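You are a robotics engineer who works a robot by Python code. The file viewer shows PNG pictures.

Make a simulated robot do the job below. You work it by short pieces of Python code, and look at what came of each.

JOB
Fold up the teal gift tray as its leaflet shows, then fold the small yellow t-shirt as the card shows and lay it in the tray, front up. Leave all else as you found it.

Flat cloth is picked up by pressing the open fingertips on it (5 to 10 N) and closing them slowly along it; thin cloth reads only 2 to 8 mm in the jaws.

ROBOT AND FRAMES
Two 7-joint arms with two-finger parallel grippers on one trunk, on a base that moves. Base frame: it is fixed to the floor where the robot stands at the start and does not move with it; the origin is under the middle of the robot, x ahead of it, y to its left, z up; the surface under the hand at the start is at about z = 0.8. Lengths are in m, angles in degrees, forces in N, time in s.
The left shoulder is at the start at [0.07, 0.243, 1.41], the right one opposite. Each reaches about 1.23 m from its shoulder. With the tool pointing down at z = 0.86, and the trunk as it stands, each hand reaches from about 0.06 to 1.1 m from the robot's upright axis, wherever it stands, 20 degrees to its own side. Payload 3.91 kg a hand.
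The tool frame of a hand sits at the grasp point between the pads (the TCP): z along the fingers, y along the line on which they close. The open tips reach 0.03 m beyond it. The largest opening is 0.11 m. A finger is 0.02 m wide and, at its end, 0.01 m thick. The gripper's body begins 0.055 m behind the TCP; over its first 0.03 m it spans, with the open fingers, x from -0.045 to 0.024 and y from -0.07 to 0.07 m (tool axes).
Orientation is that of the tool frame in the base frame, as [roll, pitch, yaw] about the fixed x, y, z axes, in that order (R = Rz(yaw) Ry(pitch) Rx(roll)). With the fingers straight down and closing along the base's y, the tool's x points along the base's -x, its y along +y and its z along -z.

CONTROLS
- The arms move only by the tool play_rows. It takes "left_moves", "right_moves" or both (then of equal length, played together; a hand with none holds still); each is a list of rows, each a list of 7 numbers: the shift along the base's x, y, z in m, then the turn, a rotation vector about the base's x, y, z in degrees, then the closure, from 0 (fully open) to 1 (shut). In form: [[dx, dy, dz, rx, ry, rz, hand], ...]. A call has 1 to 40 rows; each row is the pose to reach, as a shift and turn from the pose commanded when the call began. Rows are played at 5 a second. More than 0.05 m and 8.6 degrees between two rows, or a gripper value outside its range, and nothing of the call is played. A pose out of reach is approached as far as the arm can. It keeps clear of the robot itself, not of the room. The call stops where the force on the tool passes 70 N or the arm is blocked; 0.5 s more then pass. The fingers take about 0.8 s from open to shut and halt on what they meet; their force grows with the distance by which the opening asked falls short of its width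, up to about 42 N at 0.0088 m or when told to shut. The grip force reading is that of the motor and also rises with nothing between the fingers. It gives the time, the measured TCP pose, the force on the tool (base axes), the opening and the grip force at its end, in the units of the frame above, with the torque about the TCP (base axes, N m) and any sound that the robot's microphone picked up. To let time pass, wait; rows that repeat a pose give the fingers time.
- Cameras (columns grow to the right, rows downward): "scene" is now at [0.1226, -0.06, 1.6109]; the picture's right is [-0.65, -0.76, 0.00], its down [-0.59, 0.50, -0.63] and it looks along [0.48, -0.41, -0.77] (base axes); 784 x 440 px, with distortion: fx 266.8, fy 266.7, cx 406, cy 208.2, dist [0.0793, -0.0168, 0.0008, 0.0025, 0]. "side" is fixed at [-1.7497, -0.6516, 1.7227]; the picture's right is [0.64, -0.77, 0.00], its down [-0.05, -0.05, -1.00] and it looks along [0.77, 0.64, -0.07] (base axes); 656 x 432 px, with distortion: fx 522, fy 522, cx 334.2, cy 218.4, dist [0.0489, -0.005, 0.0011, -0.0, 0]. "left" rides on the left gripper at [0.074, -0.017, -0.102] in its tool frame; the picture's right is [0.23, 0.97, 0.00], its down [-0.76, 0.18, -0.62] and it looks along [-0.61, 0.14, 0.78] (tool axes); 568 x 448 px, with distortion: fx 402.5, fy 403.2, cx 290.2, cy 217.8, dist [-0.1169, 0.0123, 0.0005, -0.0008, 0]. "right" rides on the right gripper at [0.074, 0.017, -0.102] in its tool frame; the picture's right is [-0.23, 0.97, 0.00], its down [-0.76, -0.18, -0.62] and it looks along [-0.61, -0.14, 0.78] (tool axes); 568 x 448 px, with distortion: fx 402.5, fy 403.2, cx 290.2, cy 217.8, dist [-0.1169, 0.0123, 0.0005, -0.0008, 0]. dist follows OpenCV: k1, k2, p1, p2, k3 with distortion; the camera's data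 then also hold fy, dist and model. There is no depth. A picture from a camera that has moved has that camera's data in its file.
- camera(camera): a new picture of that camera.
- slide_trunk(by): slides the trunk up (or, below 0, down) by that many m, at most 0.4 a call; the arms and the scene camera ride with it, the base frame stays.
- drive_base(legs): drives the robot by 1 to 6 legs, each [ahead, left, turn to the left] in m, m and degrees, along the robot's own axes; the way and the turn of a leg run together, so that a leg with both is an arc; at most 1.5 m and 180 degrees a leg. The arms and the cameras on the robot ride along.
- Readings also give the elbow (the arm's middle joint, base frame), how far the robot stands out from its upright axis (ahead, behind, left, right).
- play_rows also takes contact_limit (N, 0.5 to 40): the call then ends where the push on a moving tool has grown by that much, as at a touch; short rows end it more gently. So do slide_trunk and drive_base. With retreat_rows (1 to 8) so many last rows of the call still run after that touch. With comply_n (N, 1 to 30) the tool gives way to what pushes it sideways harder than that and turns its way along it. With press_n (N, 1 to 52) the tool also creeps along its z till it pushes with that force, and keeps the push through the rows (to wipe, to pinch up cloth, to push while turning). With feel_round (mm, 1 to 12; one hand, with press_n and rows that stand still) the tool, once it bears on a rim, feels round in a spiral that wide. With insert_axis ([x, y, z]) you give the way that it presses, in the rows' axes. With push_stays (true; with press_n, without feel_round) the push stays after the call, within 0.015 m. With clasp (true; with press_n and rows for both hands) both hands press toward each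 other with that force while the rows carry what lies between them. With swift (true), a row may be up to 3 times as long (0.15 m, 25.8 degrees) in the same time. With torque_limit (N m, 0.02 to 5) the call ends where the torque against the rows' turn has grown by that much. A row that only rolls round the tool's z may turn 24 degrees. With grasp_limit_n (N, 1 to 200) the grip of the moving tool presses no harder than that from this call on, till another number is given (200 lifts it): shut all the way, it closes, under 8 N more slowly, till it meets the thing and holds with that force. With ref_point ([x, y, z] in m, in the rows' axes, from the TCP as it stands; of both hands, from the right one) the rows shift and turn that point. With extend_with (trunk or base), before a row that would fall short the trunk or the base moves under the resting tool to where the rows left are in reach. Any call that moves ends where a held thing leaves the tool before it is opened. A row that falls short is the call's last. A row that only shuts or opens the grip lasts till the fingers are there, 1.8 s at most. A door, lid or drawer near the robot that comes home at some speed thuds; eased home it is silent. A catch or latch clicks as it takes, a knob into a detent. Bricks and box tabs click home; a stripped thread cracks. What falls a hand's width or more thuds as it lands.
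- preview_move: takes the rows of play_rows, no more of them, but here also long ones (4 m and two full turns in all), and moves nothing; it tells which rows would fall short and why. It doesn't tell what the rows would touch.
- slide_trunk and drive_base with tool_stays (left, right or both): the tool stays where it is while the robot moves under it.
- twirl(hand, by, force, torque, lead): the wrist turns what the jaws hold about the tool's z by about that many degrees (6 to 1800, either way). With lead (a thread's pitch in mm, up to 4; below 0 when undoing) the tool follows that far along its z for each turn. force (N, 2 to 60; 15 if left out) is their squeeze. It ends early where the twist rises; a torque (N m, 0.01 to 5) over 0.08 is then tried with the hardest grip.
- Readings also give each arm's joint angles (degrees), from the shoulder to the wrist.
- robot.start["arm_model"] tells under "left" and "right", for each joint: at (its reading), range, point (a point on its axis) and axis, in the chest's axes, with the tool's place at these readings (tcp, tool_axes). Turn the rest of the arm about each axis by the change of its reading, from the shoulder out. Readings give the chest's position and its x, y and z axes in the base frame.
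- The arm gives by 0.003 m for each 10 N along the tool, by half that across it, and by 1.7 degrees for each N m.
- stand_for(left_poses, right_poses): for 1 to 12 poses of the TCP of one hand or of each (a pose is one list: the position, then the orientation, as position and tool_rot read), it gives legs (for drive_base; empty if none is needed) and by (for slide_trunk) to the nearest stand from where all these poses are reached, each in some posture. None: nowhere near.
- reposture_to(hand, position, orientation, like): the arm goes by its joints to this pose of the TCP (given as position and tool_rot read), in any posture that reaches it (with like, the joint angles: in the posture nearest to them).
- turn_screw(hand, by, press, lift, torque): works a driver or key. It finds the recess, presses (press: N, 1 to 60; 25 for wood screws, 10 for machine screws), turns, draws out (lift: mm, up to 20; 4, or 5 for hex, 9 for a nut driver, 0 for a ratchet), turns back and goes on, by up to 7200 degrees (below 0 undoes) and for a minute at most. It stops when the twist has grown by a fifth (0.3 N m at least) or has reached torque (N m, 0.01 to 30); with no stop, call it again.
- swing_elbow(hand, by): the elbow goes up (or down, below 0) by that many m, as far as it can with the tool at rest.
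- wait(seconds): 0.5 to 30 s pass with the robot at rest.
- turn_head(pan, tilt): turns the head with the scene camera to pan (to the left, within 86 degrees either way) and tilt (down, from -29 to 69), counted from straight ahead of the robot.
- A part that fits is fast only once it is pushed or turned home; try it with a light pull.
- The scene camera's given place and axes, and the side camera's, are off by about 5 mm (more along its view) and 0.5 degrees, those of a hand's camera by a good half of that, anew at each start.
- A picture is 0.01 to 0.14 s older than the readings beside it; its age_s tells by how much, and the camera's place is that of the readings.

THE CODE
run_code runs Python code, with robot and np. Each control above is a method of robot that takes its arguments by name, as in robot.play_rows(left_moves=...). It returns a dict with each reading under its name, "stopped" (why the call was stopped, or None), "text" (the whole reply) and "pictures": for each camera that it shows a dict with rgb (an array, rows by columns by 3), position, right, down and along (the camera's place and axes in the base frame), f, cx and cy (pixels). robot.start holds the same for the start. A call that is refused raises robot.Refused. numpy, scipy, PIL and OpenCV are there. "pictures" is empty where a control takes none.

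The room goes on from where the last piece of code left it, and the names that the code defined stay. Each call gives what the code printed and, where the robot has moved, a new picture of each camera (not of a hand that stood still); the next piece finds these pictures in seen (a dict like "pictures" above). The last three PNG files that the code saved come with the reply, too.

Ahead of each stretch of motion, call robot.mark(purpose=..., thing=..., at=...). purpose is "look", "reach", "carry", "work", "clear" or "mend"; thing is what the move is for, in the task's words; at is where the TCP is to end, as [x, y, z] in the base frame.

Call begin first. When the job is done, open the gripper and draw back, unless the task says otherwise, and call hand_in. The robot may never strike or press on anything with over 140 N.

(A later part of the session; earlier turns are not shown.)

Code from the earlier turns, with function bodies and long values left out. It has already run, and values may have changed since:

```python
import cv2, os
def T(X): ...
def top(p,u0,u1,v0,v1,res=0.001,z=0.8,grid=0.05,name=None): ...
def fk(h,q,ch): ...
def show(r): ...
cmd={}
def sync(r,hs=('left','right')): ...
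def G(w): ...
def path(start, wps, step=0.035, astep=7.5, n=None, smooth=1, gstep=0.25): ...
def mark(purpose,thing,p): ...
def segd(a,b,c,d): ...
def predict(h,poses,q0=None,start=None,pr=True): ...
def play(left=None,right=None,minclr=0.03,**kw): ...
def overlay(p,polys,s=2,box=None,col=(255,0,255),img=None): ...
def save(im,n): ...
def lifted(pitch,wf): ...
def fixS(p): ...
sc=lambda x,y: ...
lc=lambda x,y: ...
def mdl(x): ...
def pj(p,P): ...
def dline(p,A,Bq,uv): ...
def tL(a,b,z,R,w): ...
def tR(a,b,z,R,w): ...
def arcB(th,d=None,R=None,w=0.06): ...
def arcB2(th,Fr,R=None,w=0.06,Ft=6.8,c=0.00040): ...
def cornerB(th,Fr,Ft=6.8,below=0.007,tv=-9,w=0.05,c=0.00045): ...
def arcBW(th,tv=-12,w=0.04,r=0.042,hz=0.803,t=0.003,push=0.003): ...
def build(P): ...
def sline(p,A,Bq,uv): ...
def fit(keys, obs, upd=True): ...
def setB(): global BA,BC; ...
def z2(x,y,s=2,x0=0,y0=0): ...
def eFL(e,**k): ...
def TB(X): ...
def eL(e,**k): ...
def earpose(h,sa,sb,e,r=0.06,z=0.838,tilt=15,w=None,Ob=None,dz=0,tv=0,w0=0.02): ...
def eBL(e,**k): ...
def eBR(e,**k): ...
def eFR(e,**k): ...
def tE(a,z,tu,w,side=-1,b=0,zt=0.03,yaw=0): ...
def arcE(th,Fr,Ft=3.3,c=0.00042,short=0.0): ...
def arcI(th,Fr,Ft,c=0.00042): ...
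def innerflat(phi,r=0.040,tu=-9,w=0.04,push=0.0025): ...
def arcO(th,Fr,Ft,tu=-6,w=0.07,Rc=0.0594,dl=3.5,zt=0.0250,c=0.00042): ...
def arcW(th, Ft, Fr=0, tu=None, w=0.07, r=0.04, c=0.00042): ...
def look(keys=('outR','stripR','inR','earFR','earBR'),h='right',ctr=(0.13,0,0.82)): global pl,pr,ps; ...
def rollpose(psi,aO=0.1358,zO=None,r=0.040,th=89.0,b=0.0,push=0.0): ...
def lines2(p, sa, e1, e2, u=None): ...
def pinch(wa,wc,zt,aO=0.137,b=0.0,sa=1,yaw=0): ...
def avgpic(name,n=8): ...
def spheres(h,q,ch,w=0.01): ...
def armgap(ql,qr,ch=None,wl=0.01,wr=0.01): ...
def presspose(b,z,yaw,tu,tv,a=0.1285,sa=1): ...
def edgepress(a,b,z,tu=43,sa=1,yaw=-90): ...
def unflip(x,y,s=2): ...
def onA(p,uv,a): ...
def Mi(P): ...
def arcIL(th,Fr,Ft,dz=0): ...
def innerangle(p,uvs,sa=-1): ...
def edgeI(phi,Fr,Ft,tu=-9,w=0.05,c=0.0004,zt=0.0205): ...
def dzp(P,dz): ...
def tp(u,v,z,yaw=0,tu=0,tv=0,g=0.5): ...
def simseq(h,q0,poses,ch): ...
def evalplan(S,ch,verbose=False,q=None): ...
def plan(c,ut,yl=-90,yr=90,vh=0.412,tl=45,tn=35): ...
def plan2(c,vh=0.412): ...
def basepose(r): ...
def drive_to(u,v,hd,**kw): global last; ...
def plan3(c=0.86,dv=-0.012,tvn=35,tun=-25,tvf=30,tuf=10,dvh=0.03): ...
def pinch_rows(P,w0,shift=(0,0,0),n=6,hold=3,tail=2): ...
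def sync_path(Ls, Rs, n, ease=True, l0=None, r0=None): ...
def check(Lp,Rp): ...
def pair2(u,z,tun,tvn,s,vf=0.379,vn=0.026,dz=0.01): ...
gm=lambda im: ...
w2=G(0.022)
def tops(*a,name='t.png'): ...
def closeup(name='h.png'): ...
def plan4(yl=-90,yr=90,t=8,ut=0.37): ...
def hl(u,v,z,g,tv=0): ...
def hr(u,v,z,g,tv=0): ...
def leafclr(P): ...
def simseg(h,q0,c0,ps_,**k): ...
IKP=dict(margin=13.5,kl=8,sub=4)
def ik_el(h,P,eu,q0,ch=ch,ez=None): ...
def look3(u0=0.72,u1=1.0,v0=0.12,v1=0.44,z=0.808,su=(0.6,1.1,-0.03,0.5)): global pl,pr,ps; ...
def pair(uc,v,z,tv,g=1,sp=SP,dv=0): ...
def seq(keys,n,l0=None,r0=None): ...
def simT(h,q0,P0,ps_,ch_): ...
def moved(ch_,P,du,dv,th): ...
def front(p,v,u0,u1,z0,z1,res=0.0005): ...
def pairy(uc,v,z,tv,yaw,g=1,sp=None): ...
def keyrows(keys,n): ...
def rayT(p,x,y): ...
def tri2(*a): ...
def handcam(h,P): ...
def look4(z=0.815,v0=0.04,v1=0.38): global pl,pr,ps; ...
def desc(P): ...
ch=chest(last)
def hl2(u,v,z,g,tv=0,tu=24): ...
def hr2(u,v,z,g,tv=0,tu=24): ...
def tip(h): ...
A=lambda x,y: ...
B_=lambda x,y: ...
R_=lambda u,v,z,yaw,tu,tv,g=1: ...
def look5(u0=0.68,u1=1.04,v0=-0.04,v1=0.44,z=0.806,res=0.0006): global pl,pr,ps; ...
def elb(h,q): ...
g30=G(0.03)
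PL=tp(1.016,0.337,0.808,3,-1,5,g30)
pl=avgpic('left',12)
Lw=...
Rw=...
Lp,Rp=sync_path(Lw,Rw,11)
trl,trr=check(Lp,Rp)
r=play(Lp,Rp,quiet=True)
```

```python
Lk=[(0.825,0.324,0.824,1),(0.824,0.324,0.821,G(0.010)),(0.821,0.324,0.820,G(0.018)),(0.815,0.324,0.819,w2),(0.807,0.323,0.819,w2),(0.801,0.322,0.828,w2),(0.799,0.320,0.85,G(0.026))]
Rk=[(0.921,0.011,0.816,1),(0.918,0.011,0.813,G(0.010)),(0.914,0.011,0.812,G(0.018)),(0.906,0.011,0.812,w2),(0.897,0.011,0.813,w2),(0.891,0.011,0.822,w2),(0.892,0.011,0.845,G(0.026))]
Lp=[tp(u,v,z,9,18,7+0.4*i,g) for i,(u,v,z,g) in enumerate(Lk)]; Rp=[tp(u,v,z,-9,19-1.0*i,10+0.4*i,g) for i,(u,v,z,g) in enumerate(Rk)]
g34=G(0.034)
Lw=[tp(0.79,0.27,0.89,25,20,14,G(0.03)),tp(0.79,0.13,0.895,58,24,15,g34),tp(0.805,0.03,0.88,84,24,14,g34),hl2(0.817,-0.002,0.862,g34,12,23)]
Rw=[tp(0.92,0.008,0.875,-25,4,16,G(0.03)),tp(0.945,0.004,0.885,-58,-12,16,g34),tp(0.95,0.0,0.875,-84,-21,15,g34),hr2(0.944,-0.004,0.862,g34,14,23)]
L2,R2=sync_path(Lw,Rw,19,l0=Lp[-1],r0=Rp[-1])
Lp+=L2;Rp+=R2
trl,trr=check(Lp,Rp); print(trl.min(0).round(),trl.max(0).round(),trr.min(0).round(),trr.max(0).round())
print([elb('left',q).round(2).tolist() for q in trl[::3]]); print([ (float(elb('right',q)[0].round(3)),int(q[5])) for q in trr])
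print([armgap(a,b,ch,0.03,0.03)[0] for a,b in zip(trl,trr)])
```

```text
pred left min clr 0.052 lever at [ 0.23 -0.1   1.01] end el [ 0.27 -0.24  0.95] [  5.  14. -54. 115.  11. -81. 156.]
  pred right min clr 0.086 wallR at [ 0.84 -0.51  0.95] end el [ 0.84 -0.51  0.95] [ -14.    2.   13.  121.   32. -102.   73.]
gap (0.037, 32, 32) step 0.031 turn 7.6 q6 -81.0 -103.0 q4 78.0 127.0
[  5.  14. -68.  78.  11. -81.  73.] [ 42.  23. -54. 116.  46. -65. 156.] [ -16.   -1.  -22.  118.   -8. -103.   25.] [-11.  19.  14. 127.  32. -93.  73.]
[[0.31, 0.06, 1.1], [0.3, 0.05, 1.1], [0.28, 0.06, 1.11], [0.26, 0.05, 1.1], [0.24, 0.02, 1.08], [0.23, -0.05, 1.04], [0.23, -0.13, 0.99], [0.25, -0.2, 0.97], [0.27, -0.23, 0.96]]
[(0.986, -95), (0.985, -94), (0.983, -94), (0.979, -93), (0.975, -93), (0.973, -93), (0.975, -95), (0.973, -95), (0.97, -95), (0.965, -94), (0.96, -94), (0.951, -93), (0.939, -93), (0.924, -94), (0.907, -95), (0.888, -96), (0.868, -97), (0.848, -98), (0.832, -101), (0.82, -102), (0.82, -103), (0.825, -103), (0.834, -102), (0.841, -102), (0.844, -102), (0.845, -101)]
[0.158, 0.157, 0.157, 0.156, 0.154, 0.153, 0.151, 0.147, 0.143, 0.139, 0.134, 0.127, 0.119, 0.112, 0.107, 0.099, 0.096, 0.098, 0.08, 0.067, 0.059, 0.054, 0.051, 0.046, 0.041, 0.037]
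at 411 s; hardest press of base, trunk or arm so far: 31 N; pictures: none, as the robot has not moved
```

```python
mark('clear','small yellow t-shirt: let go of the right flap',Lp[6][0])
r=play(Lp[:7],Rp[:7],quiet=True); assert r['stopped'] is None
q,E,c=ik_el('left',cmd['left'],0.41,r['left_joint angles'],ch); dz=E[2]-elb('left',r['left_joint angles'])[2]; print(dz,E,q.round())
mark('reach','small yellow t-shirt: hem',L2[-1][0])
r=robot.swing_elbow(hand='left',by=float(dz)); last=r; sync(r,['left']); show(r)
Rw=[tp(0.92,0.008,0.875,-25,4,17,G(0.03)),tp(0.945,0.004,0.885,-58,-12,19,g34),tp(0.95,0.0,0.875,-84,-21,18,g34),hr2(0.944,-0.004,0.862,g34,17,23)]
L2,R2=sync_path(Lw,Rw,19)
trl,trr=check(L2,R2); print(trl.min(0).round(),trl.max(0).round(),trr.min(0).round(),trr.max(0).round())
print([elb('left',q).round(2).tolist() for q in trl[::3]])
look5(u0=0.72,u1=1.08)
```

```text
-0.11379595080563154 [ 0.41   -0.0932  0.9944] [ 23.   1. -31.  82.  20. -82.  49.]
stopped: None | t 415.2
left T [0.7877 0.315  0.8758] z [ 0.31  0.16 -0.94] y [-0.94 -0.11 -0.32] F [-0.1  0.1  0.4] M [-0.03 -0.01 -0.01] w 0.0258 g 0.1 el [ 0.39 -0.09  1.  ] q [ 23   4 -33  84  22 -82  51]
right T [0.8868 0.0043 0.8736] z [ 0.22  0.21 -0.95] y [-0.96  0.2  -0.18] F [-0.6 -0.2 -0.1] M [ 0.02 -0.07 -0.01] w 0.0254 g 0.1 el [ 0.98 -0.51  0.97] q [-12  18 -21 123  -4 -96  24]
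  > hardest press of base, trunk or arm so far: 31 N
  > stops so far: 3
  pred left min clr 0.204 ext at [ 0.39 -0.14  0.97] end el [ 0.45 -0.46  0.96] [-15. -10. -30. 115.  -4. -84. 122.]
  pred right min clr 0.085 wallR at [ 0.79 -0.5   0.95] end el [ 0.8  -0.5   0.95] [ -14.   -4.   17.  121.   29. -102.   66.]
gap (0.036, 32, 32) step 0.031 turn 7.6 q6 -86.0 -102.0 q4 86.0 127.0
[-15. -10. -32.  86.  -4. -86.  53.] [ 22.   4. -25. 116.  21. -83. 122.] [ -16.   -5.  -19.  121.   -3. -102.   25.] [-13.  17.  18. 127.  29. -92.  66.]
[[0.39, -0.09, 0.99], [0.39, -0.12, 0.98], [0.4, -0.19, 0.96], [0.42, -0.29, 0.94], [0.46, -0.4, 0.95], [0.45, -0.44, 0.96], [0.45, -0.45, 0.96]]
at 415 s; hardest press of base, trunk or arm so far: 31 N; pictures: scene, right, left, side, s.png, t.png
```

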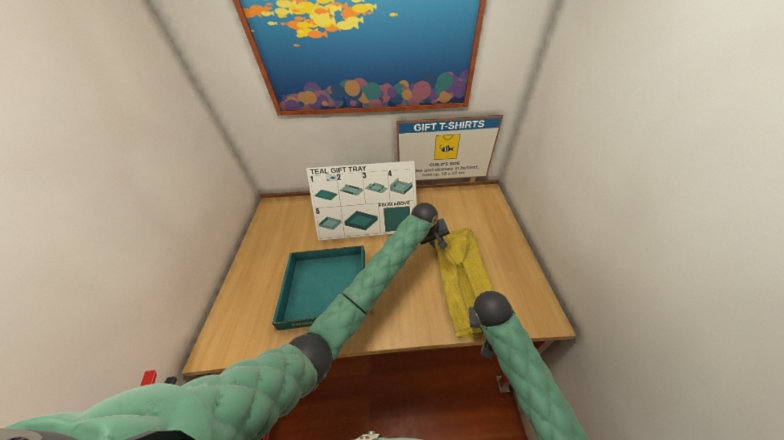

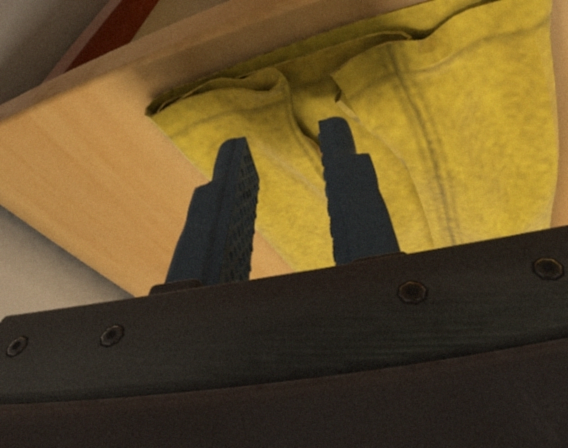

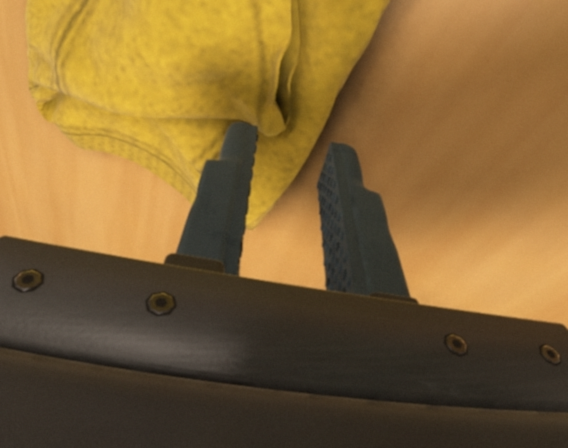

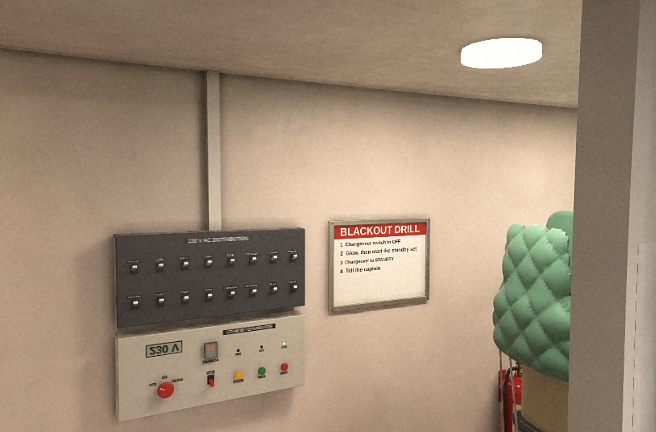

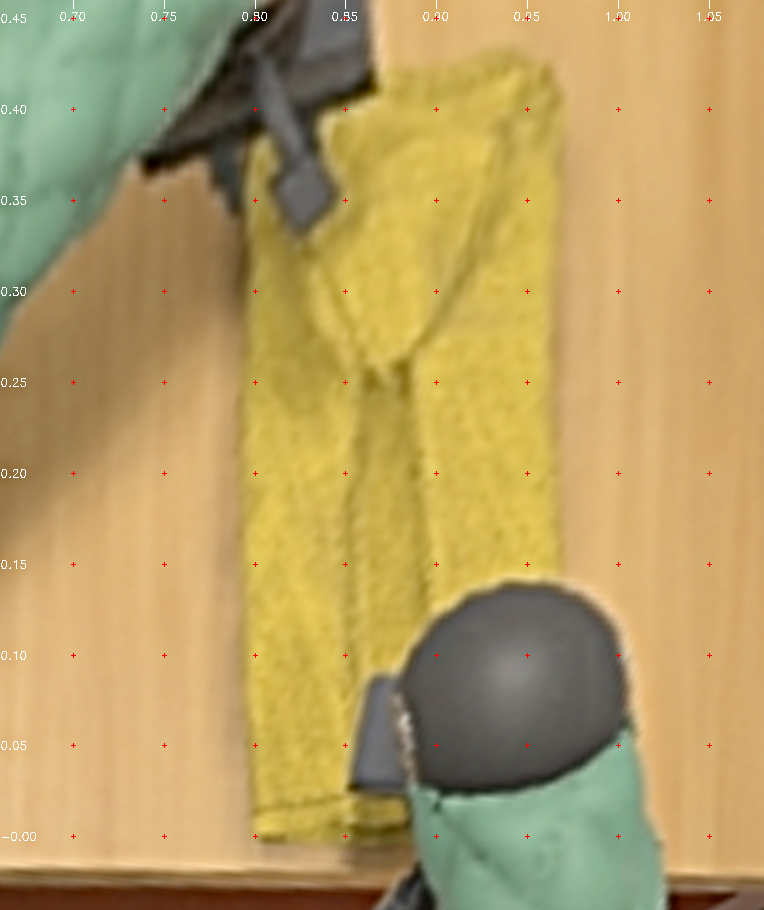

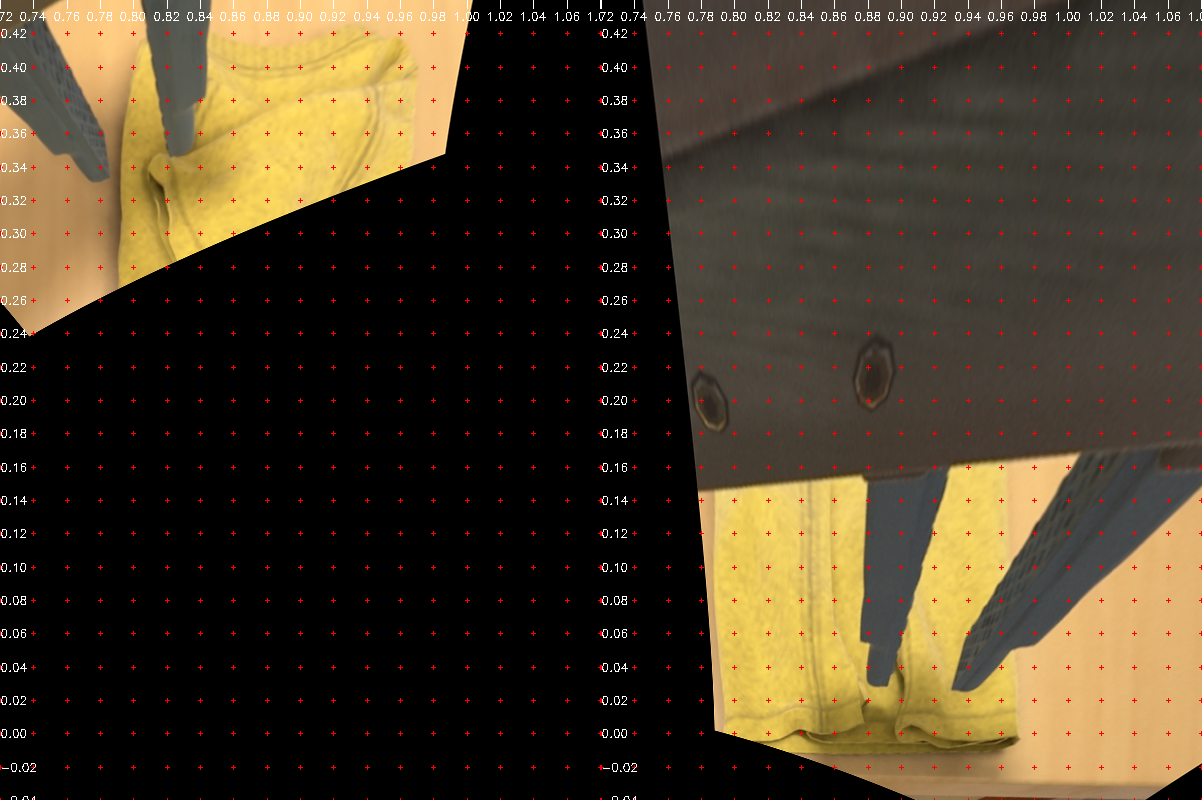

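```python
for a,b,c,zz in ((17,14,12,0.862),(16,12,10,0.855),(15,10,8,0.85)):
    Rw=[tp(0.92,0.008,0.868,-25,4,a,G(0.03)),tp(0.945,0.004,0.872,-58,-12,b,g34),tp(0.95,0.0,0.865,-84,-21,c,g34),hr2(0.944,-0.004,zz,g34,c,23)]
    L2,R2=sync_path(Lw,Rw,19)
    tr=simT('right',last['right_joint angles'],cmd['right'],R2,ch)
    print([ (float(elb('right',q)[0].round(2)),int(q[5])) for q in tr])
```

```text
[(0.97, -95), (0.97, -94), (0.96, -94), (0.96, -93), (0.95, -91), (0.94, -91), (0.92, -92), (0.91, -94), (0.89, -96), (0.87, -97), (0.85, -99), (0.84, -102), (0.83, -103), (0.84, -103), (0.85, -103), (0.86, -103), (0.87, -102), (0.87, -102), (0.88, -101)]
[(0.97, -95), (0.97, -95), (0.96, -94), (0.96, -93), (0.95, -92), (0.94, -92), (0.92, -94), (0.91, -96), (0.89, -98), (0.87, -100), (0.85, -102), (0.84, -103), (0.85, -104), (0.87, -104), (0.88, -103), (0.9, -102), (0.9, -102), (0.9, -101), (0.9, -101)]
[(0.97, -95), (0.97, -95), (0.96, -95), (0.96, -94), (0.95, -93), (0.94, -94), (0.92, -96), (0.9, -98), (0.89, -100), (0.87, -102), (0.86, -103), (0.87, -104), (0.88, -104), (0.9, -104), (0.92, -103), (0.93, -102), (0.93, -101), (0.93, -101), (0.92, -101)]
at 415 s; hardest press of base, trunk or arm so far: 31 N; pictures: none, as the robot has not moved
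```

```python
a,b,c,zz=16,12,10,0.855
Rw=[tp(0.92,0.008,0.868,-25,4,a,G(0.03)),tp(0.945,0.004,0.872,-58,-12,b,g34),tp(0.95,0.0,0.865,-84,-21,c,g34),hr2(0.944,-0.002,zz,g34,c,22)]
Lw=[tp(0.79,0.27,0.885,25,20,14,G(0.03)),tp(0.79,0.13,0.885,58,24,14,g34),tp(0.805,0.03,0.87,84,25,12,g34),hl2(0.817,-0.002,0.855,g34,10,25)]
L2,R2=sync_path(Lw,Rw,19); check(L2,R2)
mark('reach','small yellow t-shirt: hem',L2[-1][0])
r=play(L2,R2,quiet=True); show(r)
ps=fixS(avgpic('scene')); pl=avgpic('left'); pr=avgpic('right')
pl2=dict(pl,rgb=gm(pl['rgb'])); pr2=dict(pr,rgb=gm(pr['rgb']))
tops((pl2,0.75,0.91,-0.06,0.10,0.00028,0.802,0.01),(pr2,0.85,1.01,-0.06,0.10,0.00028,0.802,0.01))
im=top(dict(ps,rgb=gm(ps['rgb'])),0.66,1.08,-0.04,0.46,0.00055,0.806,0.05).astype(float); save(np.clip(im+0.9*(im-cv2.GaussianBlur(im,(0,0),9)),0,255).astype(np.uint8),'s.png')
```

```text
pred left min clr 0.203 ext at [ 0.39 -0.14  0.97] end el [ 0.45 -0.45  0.96] [-15. -10. -28. 115.  -1. -83. 121.]
  pred right min clr 0.086 wallR at [ 0.9  -0.51  0.95] end el [ 0.9  -0.52  0.95] [ -13.    7.    8.  119.   34. -102.   80.]
gap (0.038, 32, 32) step 0.030 turn 7.6 q6 -86.0 -105.0 q4 86.0 126.0
stopped: None | t 419.5
left T [ 0.805  -0.0073  0.882 ] z [ 0.42  0.16 -0.9 ] y [-0.   -0.99 -0.17] F [-0.6  0.2  0.5] M [-0.06 -0.04 -0.02] w 0.0347 g 0.1 el [ 0.4  -0.41  0.95] q [-11  -3 -34 114   3 -83 129]
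right T [ 0.9556 -0.0063  0.8826] z [-0.37  0.16 -0.91] y [-0.01  0.98  0.17] F [-0.7 -0.6  0.2] M [ 0.09 -0.12 -0.04] w 0.0346 g 0.0 el [ 0.8  -0.47  0.94] q [ -11   -5   16  119   24 -108   68]
  > left joints allow a turn about the tool's z of: [360.0, 0.0]
  > right joints allow a turn about the tool's z of: [10.0, -290.0]
  > hardest press of base, trunk or arm so far: 31 N
  > stops so far: 3
at 419 s; hardest press of base, trunk or arm so far: 31 N; pictures: scene, right, left, side, t.png, s.png
```

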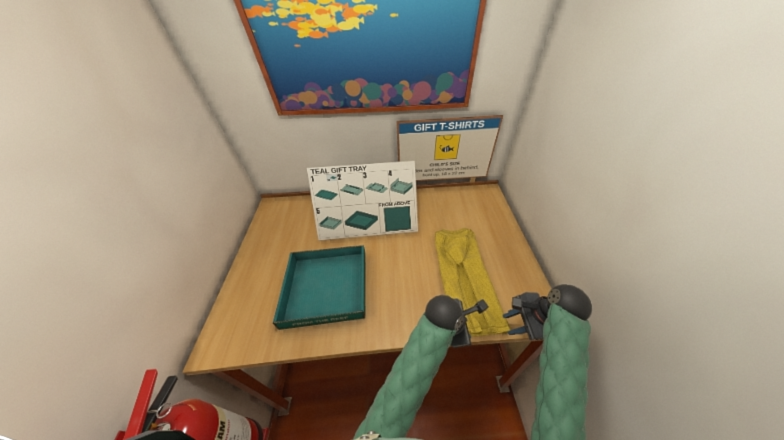

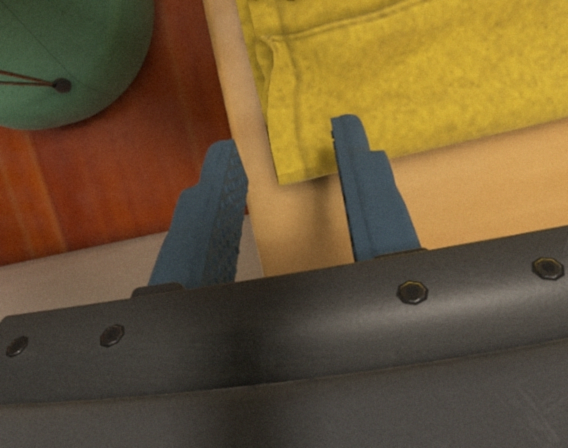

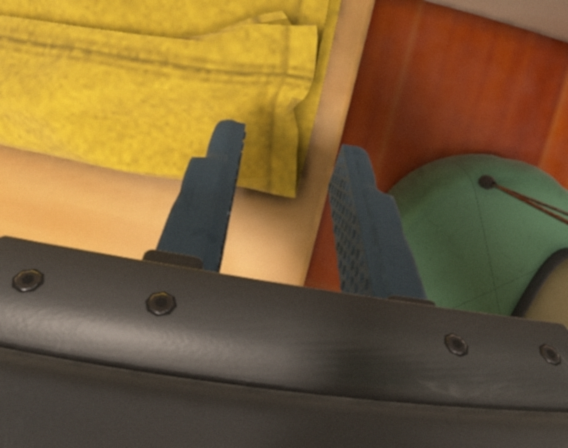

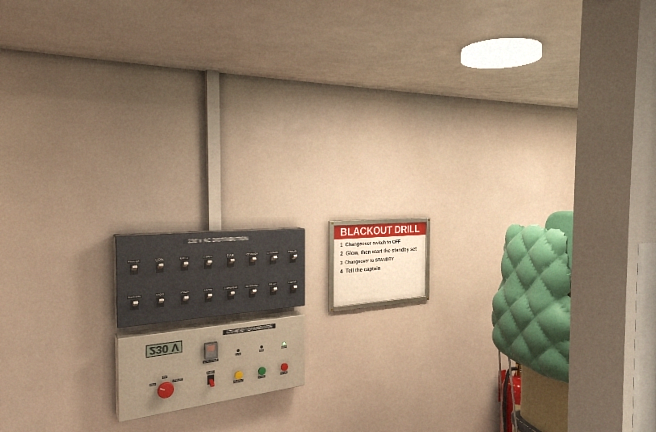

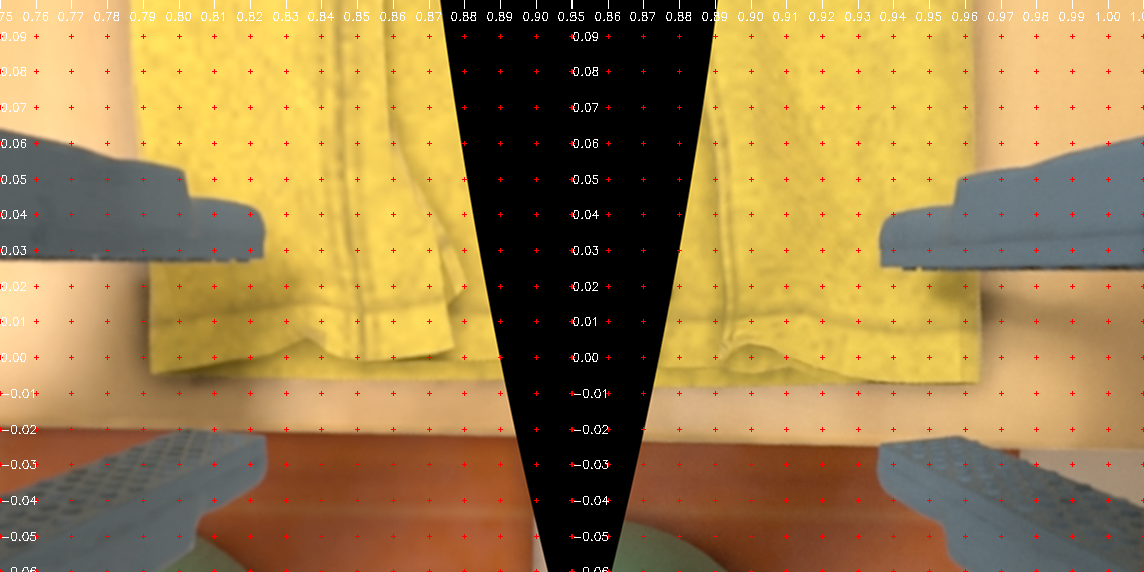

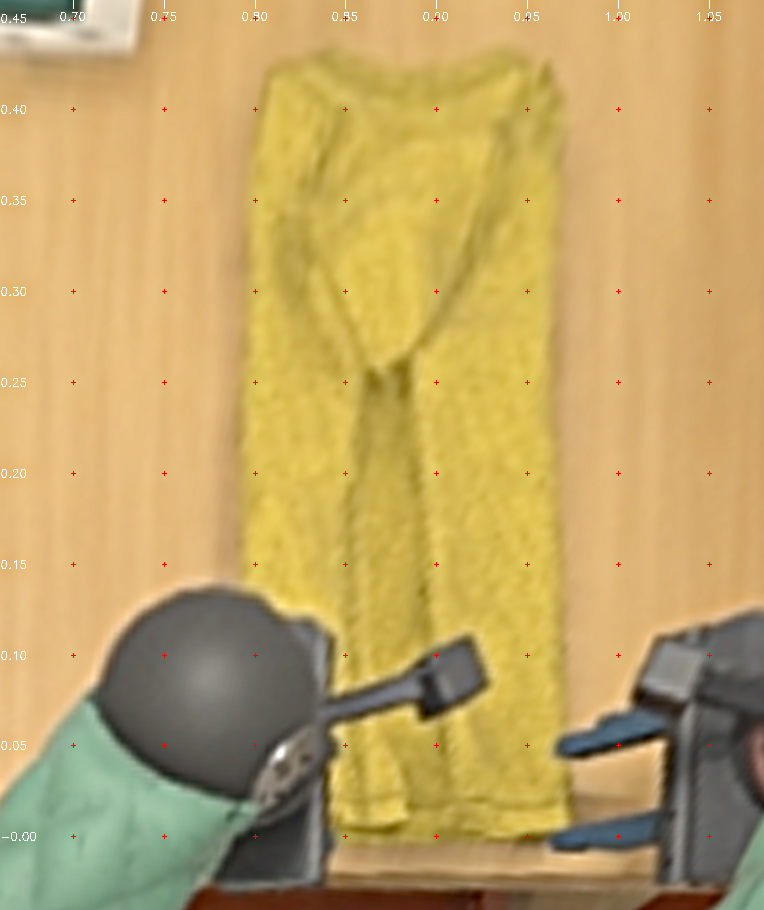

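```python
PL=hl2(0.812,0.008,0.811,g34,8,24); PR=hr2(0.944,0.006,0.811,g34,8,21)
Lp,Rp=sync_path([hl2(0.813,0.005,0.83,g34,9,24),PL],[hr2(0.944,0.004,0.83,g34,9,21.5),PR],5)
check(Lp,Rp)
mark('reach','small yellow t-shirt: pinch the hem',PL[0])
r=play(Lp,Rp,quiet=True); show(r); assert r['stopped'] is None
r=play(left=pinch_rows(PL,0.034,(0,0.011,0),n=5,hold=3,tail=2),right=pinch_rows(PR,0.034,(0,0.011,0),n=5,hold=3,tail=2),press_n=7,quiet=True); show(r)
pl=avgpic('left'); pr=avgpic('right'); closeup()
```

```text
pred left min clr 0.279 lever at [ 0.4  -0.4   0.95] end el [ 0.4  -0.4   0.95] [-10.  -3. -32. 109.   5. -81. 129.]
  pred right min clr 0.090 wallR at [ 0.84 -0.49  0.95] end el [ 0.87 -0.5   0.95] [ -12.    4.    9.  114.   28. -100.   75.]
gap (0.035, 32, 32) step 0.014 turn 0.7 q6 -83.0 -105.0 q4 109.0 118.0
stopped: None | t 421.3
left T [0.8008 0.0043 0.8386] z [ 0.4   0.13 -0.91] y [-0.   -0.99 -0.14] F [-0.3  0.2  0.3] M [-0.05 -0.02 -0.01] w 0.0347 g 0.1 el [ 0.4  -0.4   0.95] q [-10  -3 -32 109   5 -81 129]
right T [0.9559 0.0019 0.8382] z [-0.36  0.13 -0.92] y [-0.    0.99  0.14] F [-0.6 -0.4  0.4] M [ 0.08 -0.11 -0.02] w 0.0346 g 0.1 el [ 0.8  -0.47  0.94] q [ -10   -4   16  114   22 -104   67]
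  > left joints allow a turn about the tool's z of: [360.0, 0.0]
  > right joints allow a turn about the tool's z of: [10.0, -290.0]
  > hardest press of base, trunk or arm so far: 31 N
  > stops so far: 3
stopped: None | t 423.7
left T [0.8035 0.016  0.8324] z [ 0.4   0.13 -0.91] y [-0.01 -0.99 -0.15] F [-1.7 -0.   6.5] M [ 0.02 -0.02  0.01] w 0.0034 g 33.5 el [ 0.4  -0.39  0.94] q [ -9  -3 -32 108   5 -80 128]
right T [0.9533 0.0139 0.8341] z [-0.36  0.13 -0.92] y [-0.    0.99  0.14] F [ 0.1 -0.7  7.4] M [ 0.12 -0.08 -0.05] w 0.0034 g 41.5 el [ 0.8  -0.46  0.94] q [  -9   -4   15  112   21 -104   67]
  > left joints allow a turn about the tool's z of: [360.0, 0.0]
  > right joints allow a turn about the tool's z of: [10.0, -290.0]
  > hardest press of base, trunk or arm so far: 31 N
  > stops so far: 3
at 424 s; hardest press of base, trunk or arm so far: 31 N; pictures: scene, right, left, side, h.png
```

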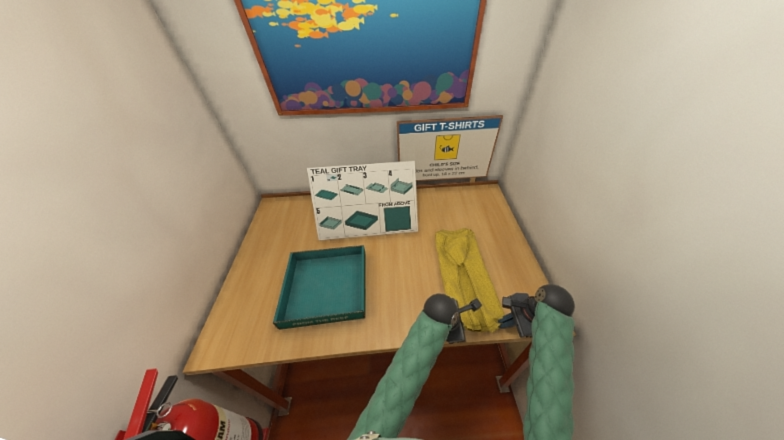

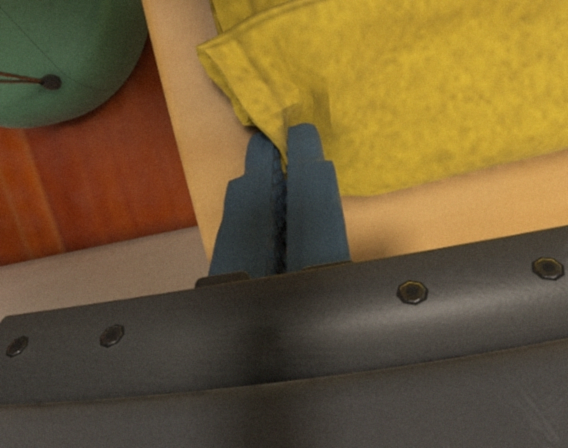

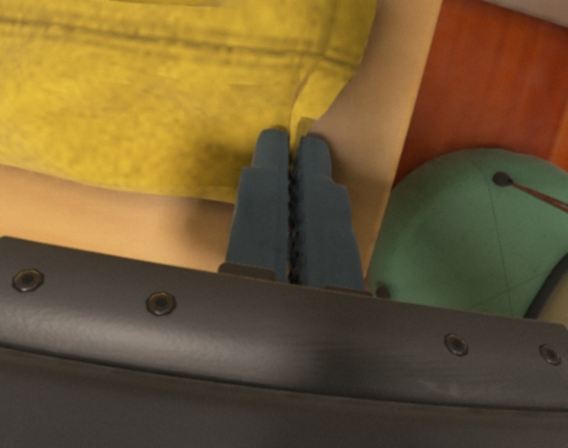

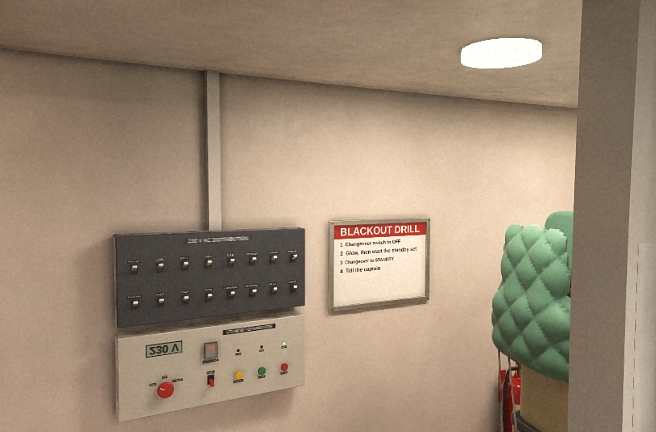

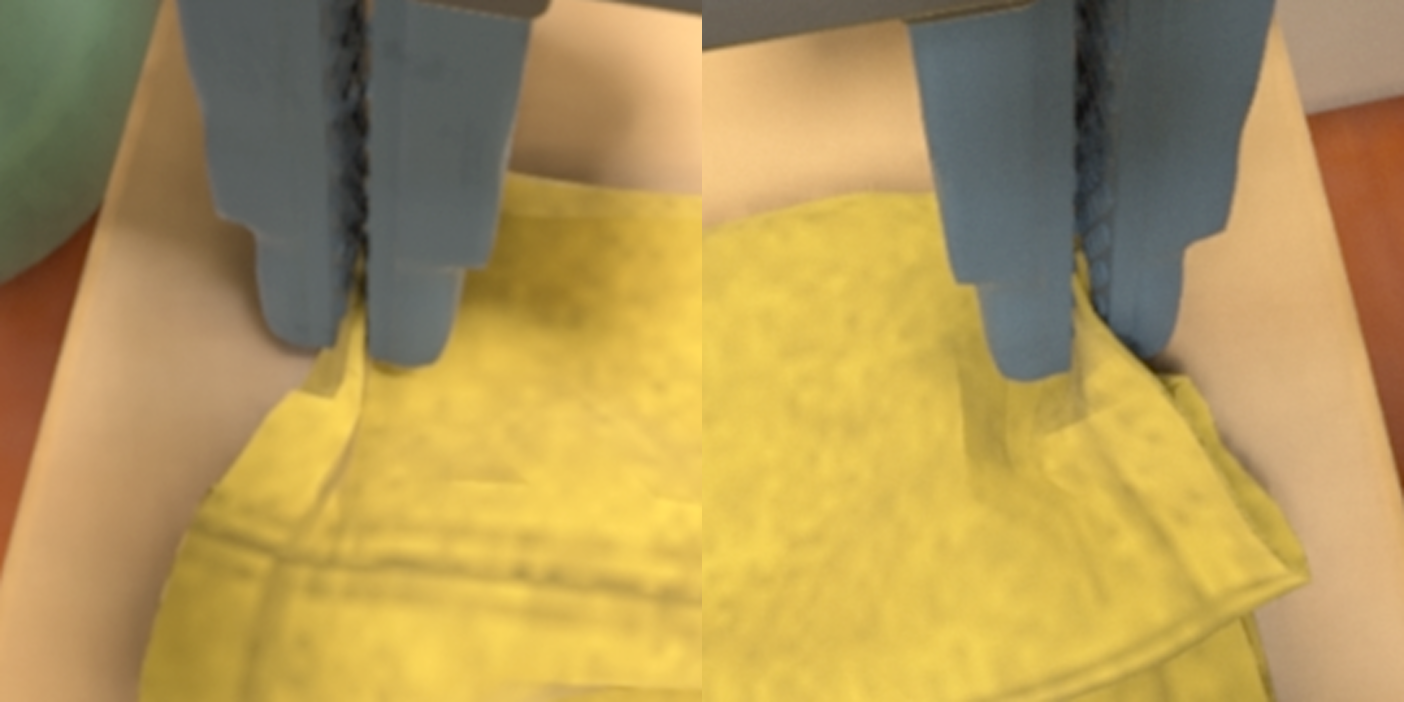

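```python
tl,tr=tip('left'),tip('right'); print(tl,tr)
key=[(0.021,0.83,10),(0.021,0.88,16),(0.008,0.922,22),(0.035,0.958,25),(0.12,0.975,25)]
Lw=[hl2(0.814,v+0.001,z,1,tv,24) for v,z,tv in key]; Rw=[hr2(0.943,v-0.001,z,1,tv,21) for v,z,tv in key]
Lp,Rp=sync_path(Lw,Rw,18)
trl,trr=check(Lp,Rp); print([ (float(elb('right',q)[0].round(2)),int(q[5])) for q in trr])
for m_,k_ in ((5,0),(18,8)):
    sv=IKP; IKP=dict(margin=m_,kl=k_,sub=4); t_=simT('right',last['right_joint angles'],cmd['right'],Rp,ch); IKP=sv
    print(m_,[ (float(elb('right',q)[0].round(2)),int(q[5])) for q in t_[::2]])
mark('work','small yellow t-shirt: fold the hem up to the collar',Lp[-1][0])
r=play(Lp,Rp,quiet=True); show(r)
look5(u0=0.72,u1=1.04,v0=0.02,v1=0.42,res=0.00055)
```

```text
[0.8155 0.02   0.8052] [0.9425 0.0178 0.8064]
  pred left min clr 0.264 ext at [ 0.43 -0.31  0.94] end el [ 0.43 -0.31  0.94] [ -0.  -4. -32. 118.  -1. -86. 126.]
  pred right min clr 0.094 wallR at [ 0.81 -0.47  0.94] end el [ 0.88 -0.4   0.94] [  -1.    3.    9.  121.   32. -101.   78.]
gap (0.033, 32, 32) step 0.023 turn 2.8 q6 -86.0 -103.0 q4 108.0 128.0
[(0.81, -103), (0.82, -102), (0.83, -102), (0.84, -102), (0.84, -101), (0.84, -101), (0.84, -101), (0.84, -100), (0.83, -100), (0.84, -101), (0.84, -101), (0.85, -102), (0.86, -102), (0.87, -101), (0.87, -101), (0.88, -101), (0.88, -101), (0.88, -101)]
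5 [(0.8, -103), (0.8, -104), (0.79, -104), (0.79, -104), (0.78, -104), (0.79, -105), (0.79, -106), (0.8, -106), (0.8, -106)]
18 [(0.84, -101), (0.9, -98), (0.91, -97), (0.91, -96), (0.91, -95), (0.91, -96), (0.92, -97), (0.93, -97), (0.94, -97)]
stopped: None | t 428.0
left T [0.8022 0.1095 0.9972] z [ 0.41  0.38 -0.83] y [ 0.   -0.91 -0.42] F [-0.3  0.4  0.5] M [-0.12 -0.04 -0.04] w 0.0034 g 32.4 el [ 0.43 -0.31  0.94] q [ -1  -4 -32 118  -1 -86 126]
right T [0.9539 0.1069 0.9983] z [-0.35  0.4  -0.85] y [0.01 0.91 0.42] F [-1.  -0.7 -0.1] M [ 0.05 -0.11 -0.08] w 0.0032 g 41.1 el [ 0.83 -0.38  0.94] q [  -1   -3   13  122   27 -104   72]
  > left joints allow a turn about the tool's z of: [360.0, 0.0]
  > right joints allow a turn about the tool's z of: [20.0, -300.0]
  > hardest press of base, trunk or arm so far: 31 N
  > stops so far: 3
at 428 s; hardest press of base, trunk or arm so far: 31 N; pictures: scene, right, left, side, s.png, t.png
```

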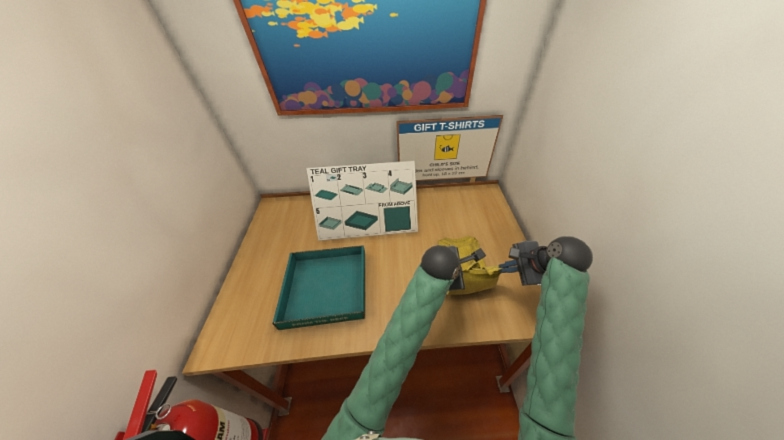

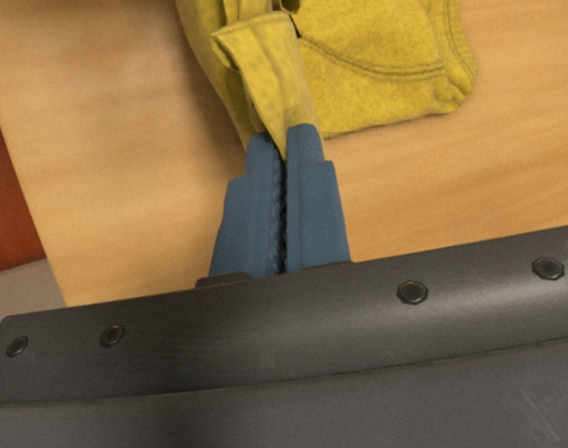

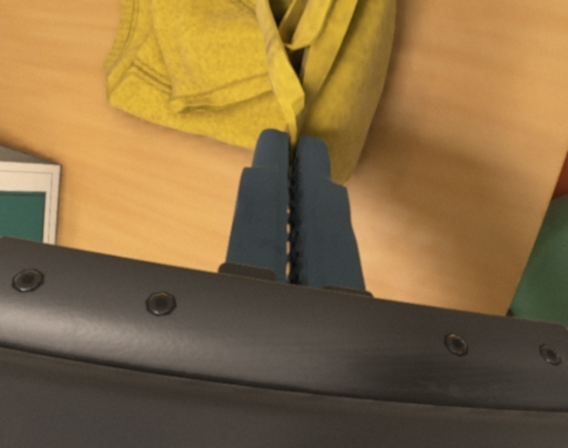

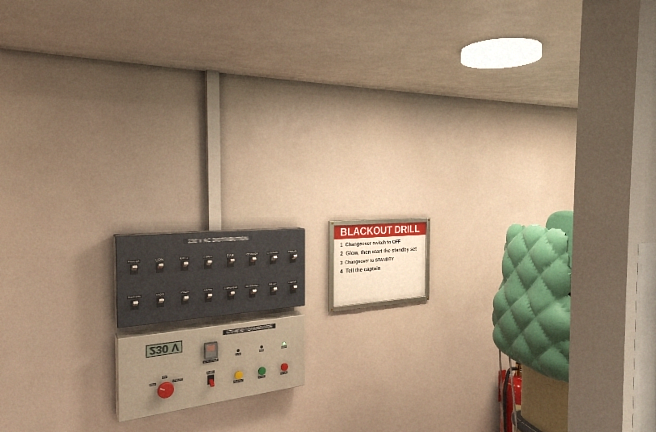

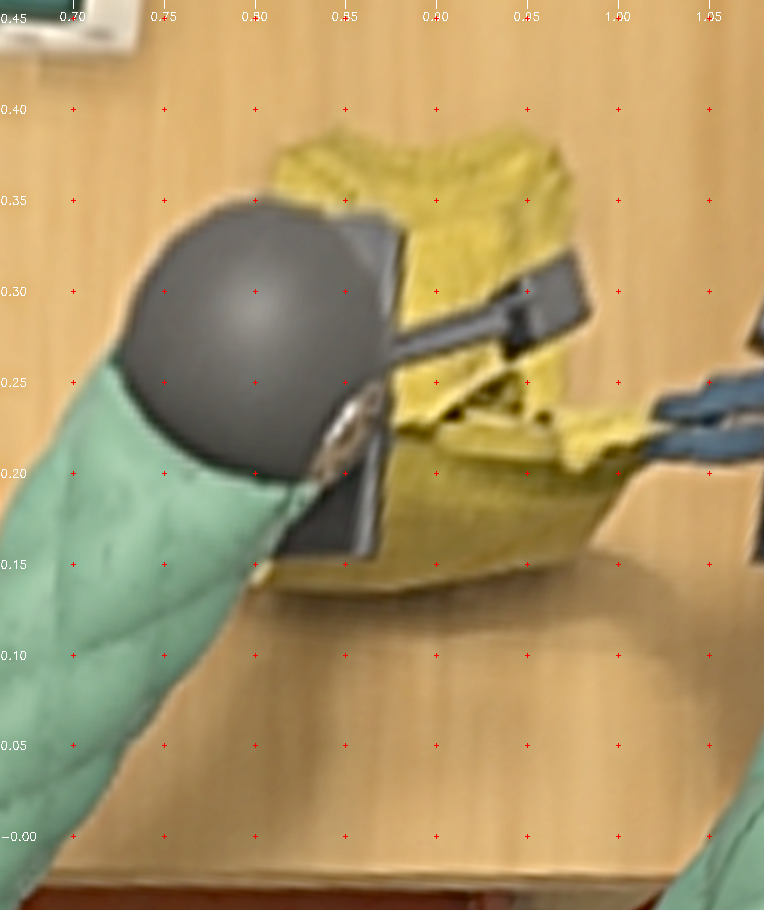

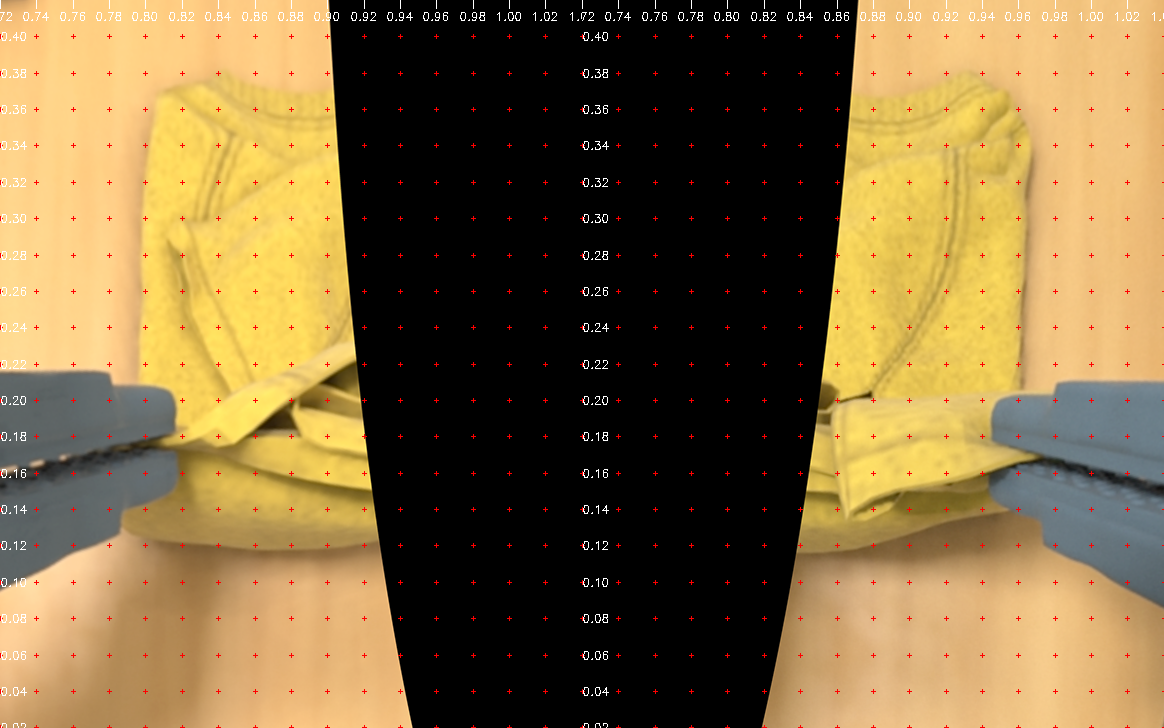

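```python
key=[(0.19,0.982,26),(0.265,0.952,23),(0.315,0.897,17),(0.338,0.845,10)]
Lw=[hl2(0.814+0.0015*(i+1),v+0.001,z,1,tv,24) for i,(v,z,tv) in enumerate(key)]; Rw=[hr2(0.943+0.0015*(i+1),v-0.001,z,1,tv,21) for i,(v,z,tv) in enumerate(key)]
Lp,Rp=sync_path(Lw,Rw,15)
trl,trr=check(Lp,Rp); print(min(leafclr(P) for P in Lp))
sv=IKP; IKP=dict(margin=18,kl=8,sub=4); t_=simT('right',last['right_joint angles'],cmd['right'],Rp,ch); IKP=sv
mu=max(elb('right',q)[0] for q in t_); print(mu); assert mu<1.03
mark('work','small yellow t-shirt: fold the hem up to the collar',Lp[-1][0])
r=play(Lp,Rp,quiet=True); show(r)
look5(u0=0.74,u1=1.02,v0=0.12,v1=0.44,res=0.0005,z=0.81)
```

```text
pred left min clr 0.258 ext at [ 0.44 -0.26  0.95] end el [ 0.47 -0.13  0.99] [ 20.  -7. -18.  80.  16. -80. 118.]
  pred right min clr 0.090 wallR at [ 0.9  -0.19  1.  ] end el [ 0.9  -0.19  1.  ] [ 22.   2.   3.  79.  23. -95.  77.]
gap (0.033, 32, 32) step 0.030 turn 2.3 q6 -86.0 -103.0 q4 80.0 121.0
0.08362156010124139
0.9425562658702917
stopped: None | t 432.5
left T [0.8085 0.3345 0.8698] z [ 0.41  0.15 -0.9 ] y [ 0.   -0.99 -0.16] F [-0.3  0.3  0.4] M [-0.03 -0.03 -0.02] w 0.0032 g 33.0 el [ 0.48 -0.13  0.99] q [ 19  -7 -18  81  16 -80 118]
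right T [0.9589 0.3322 0.8699] z [-0.36  0.16 -0.92] y [0.   0.99 0.17] F [-0.7 -0.3  0.3] M [ 0.08 -0.1  -0.03] w 0.0032 g 40.5 el [ 0.88 -0.18  0.99] q [ 22  -1   7  80  19 -97  74]
  > left joints allow a turn about the tool's z of: [340.0, 0.0]
  > right joints allow a turn about the tool's z of: [50.0, -280.0]
  > hardest press of base, trunk or arm so far: 31 N
  > stops so far: 3
at 433 s; hardest press of base, trunk or arm so far: 31 N; pictures: scene, right, left, side, s.png, t.png
```

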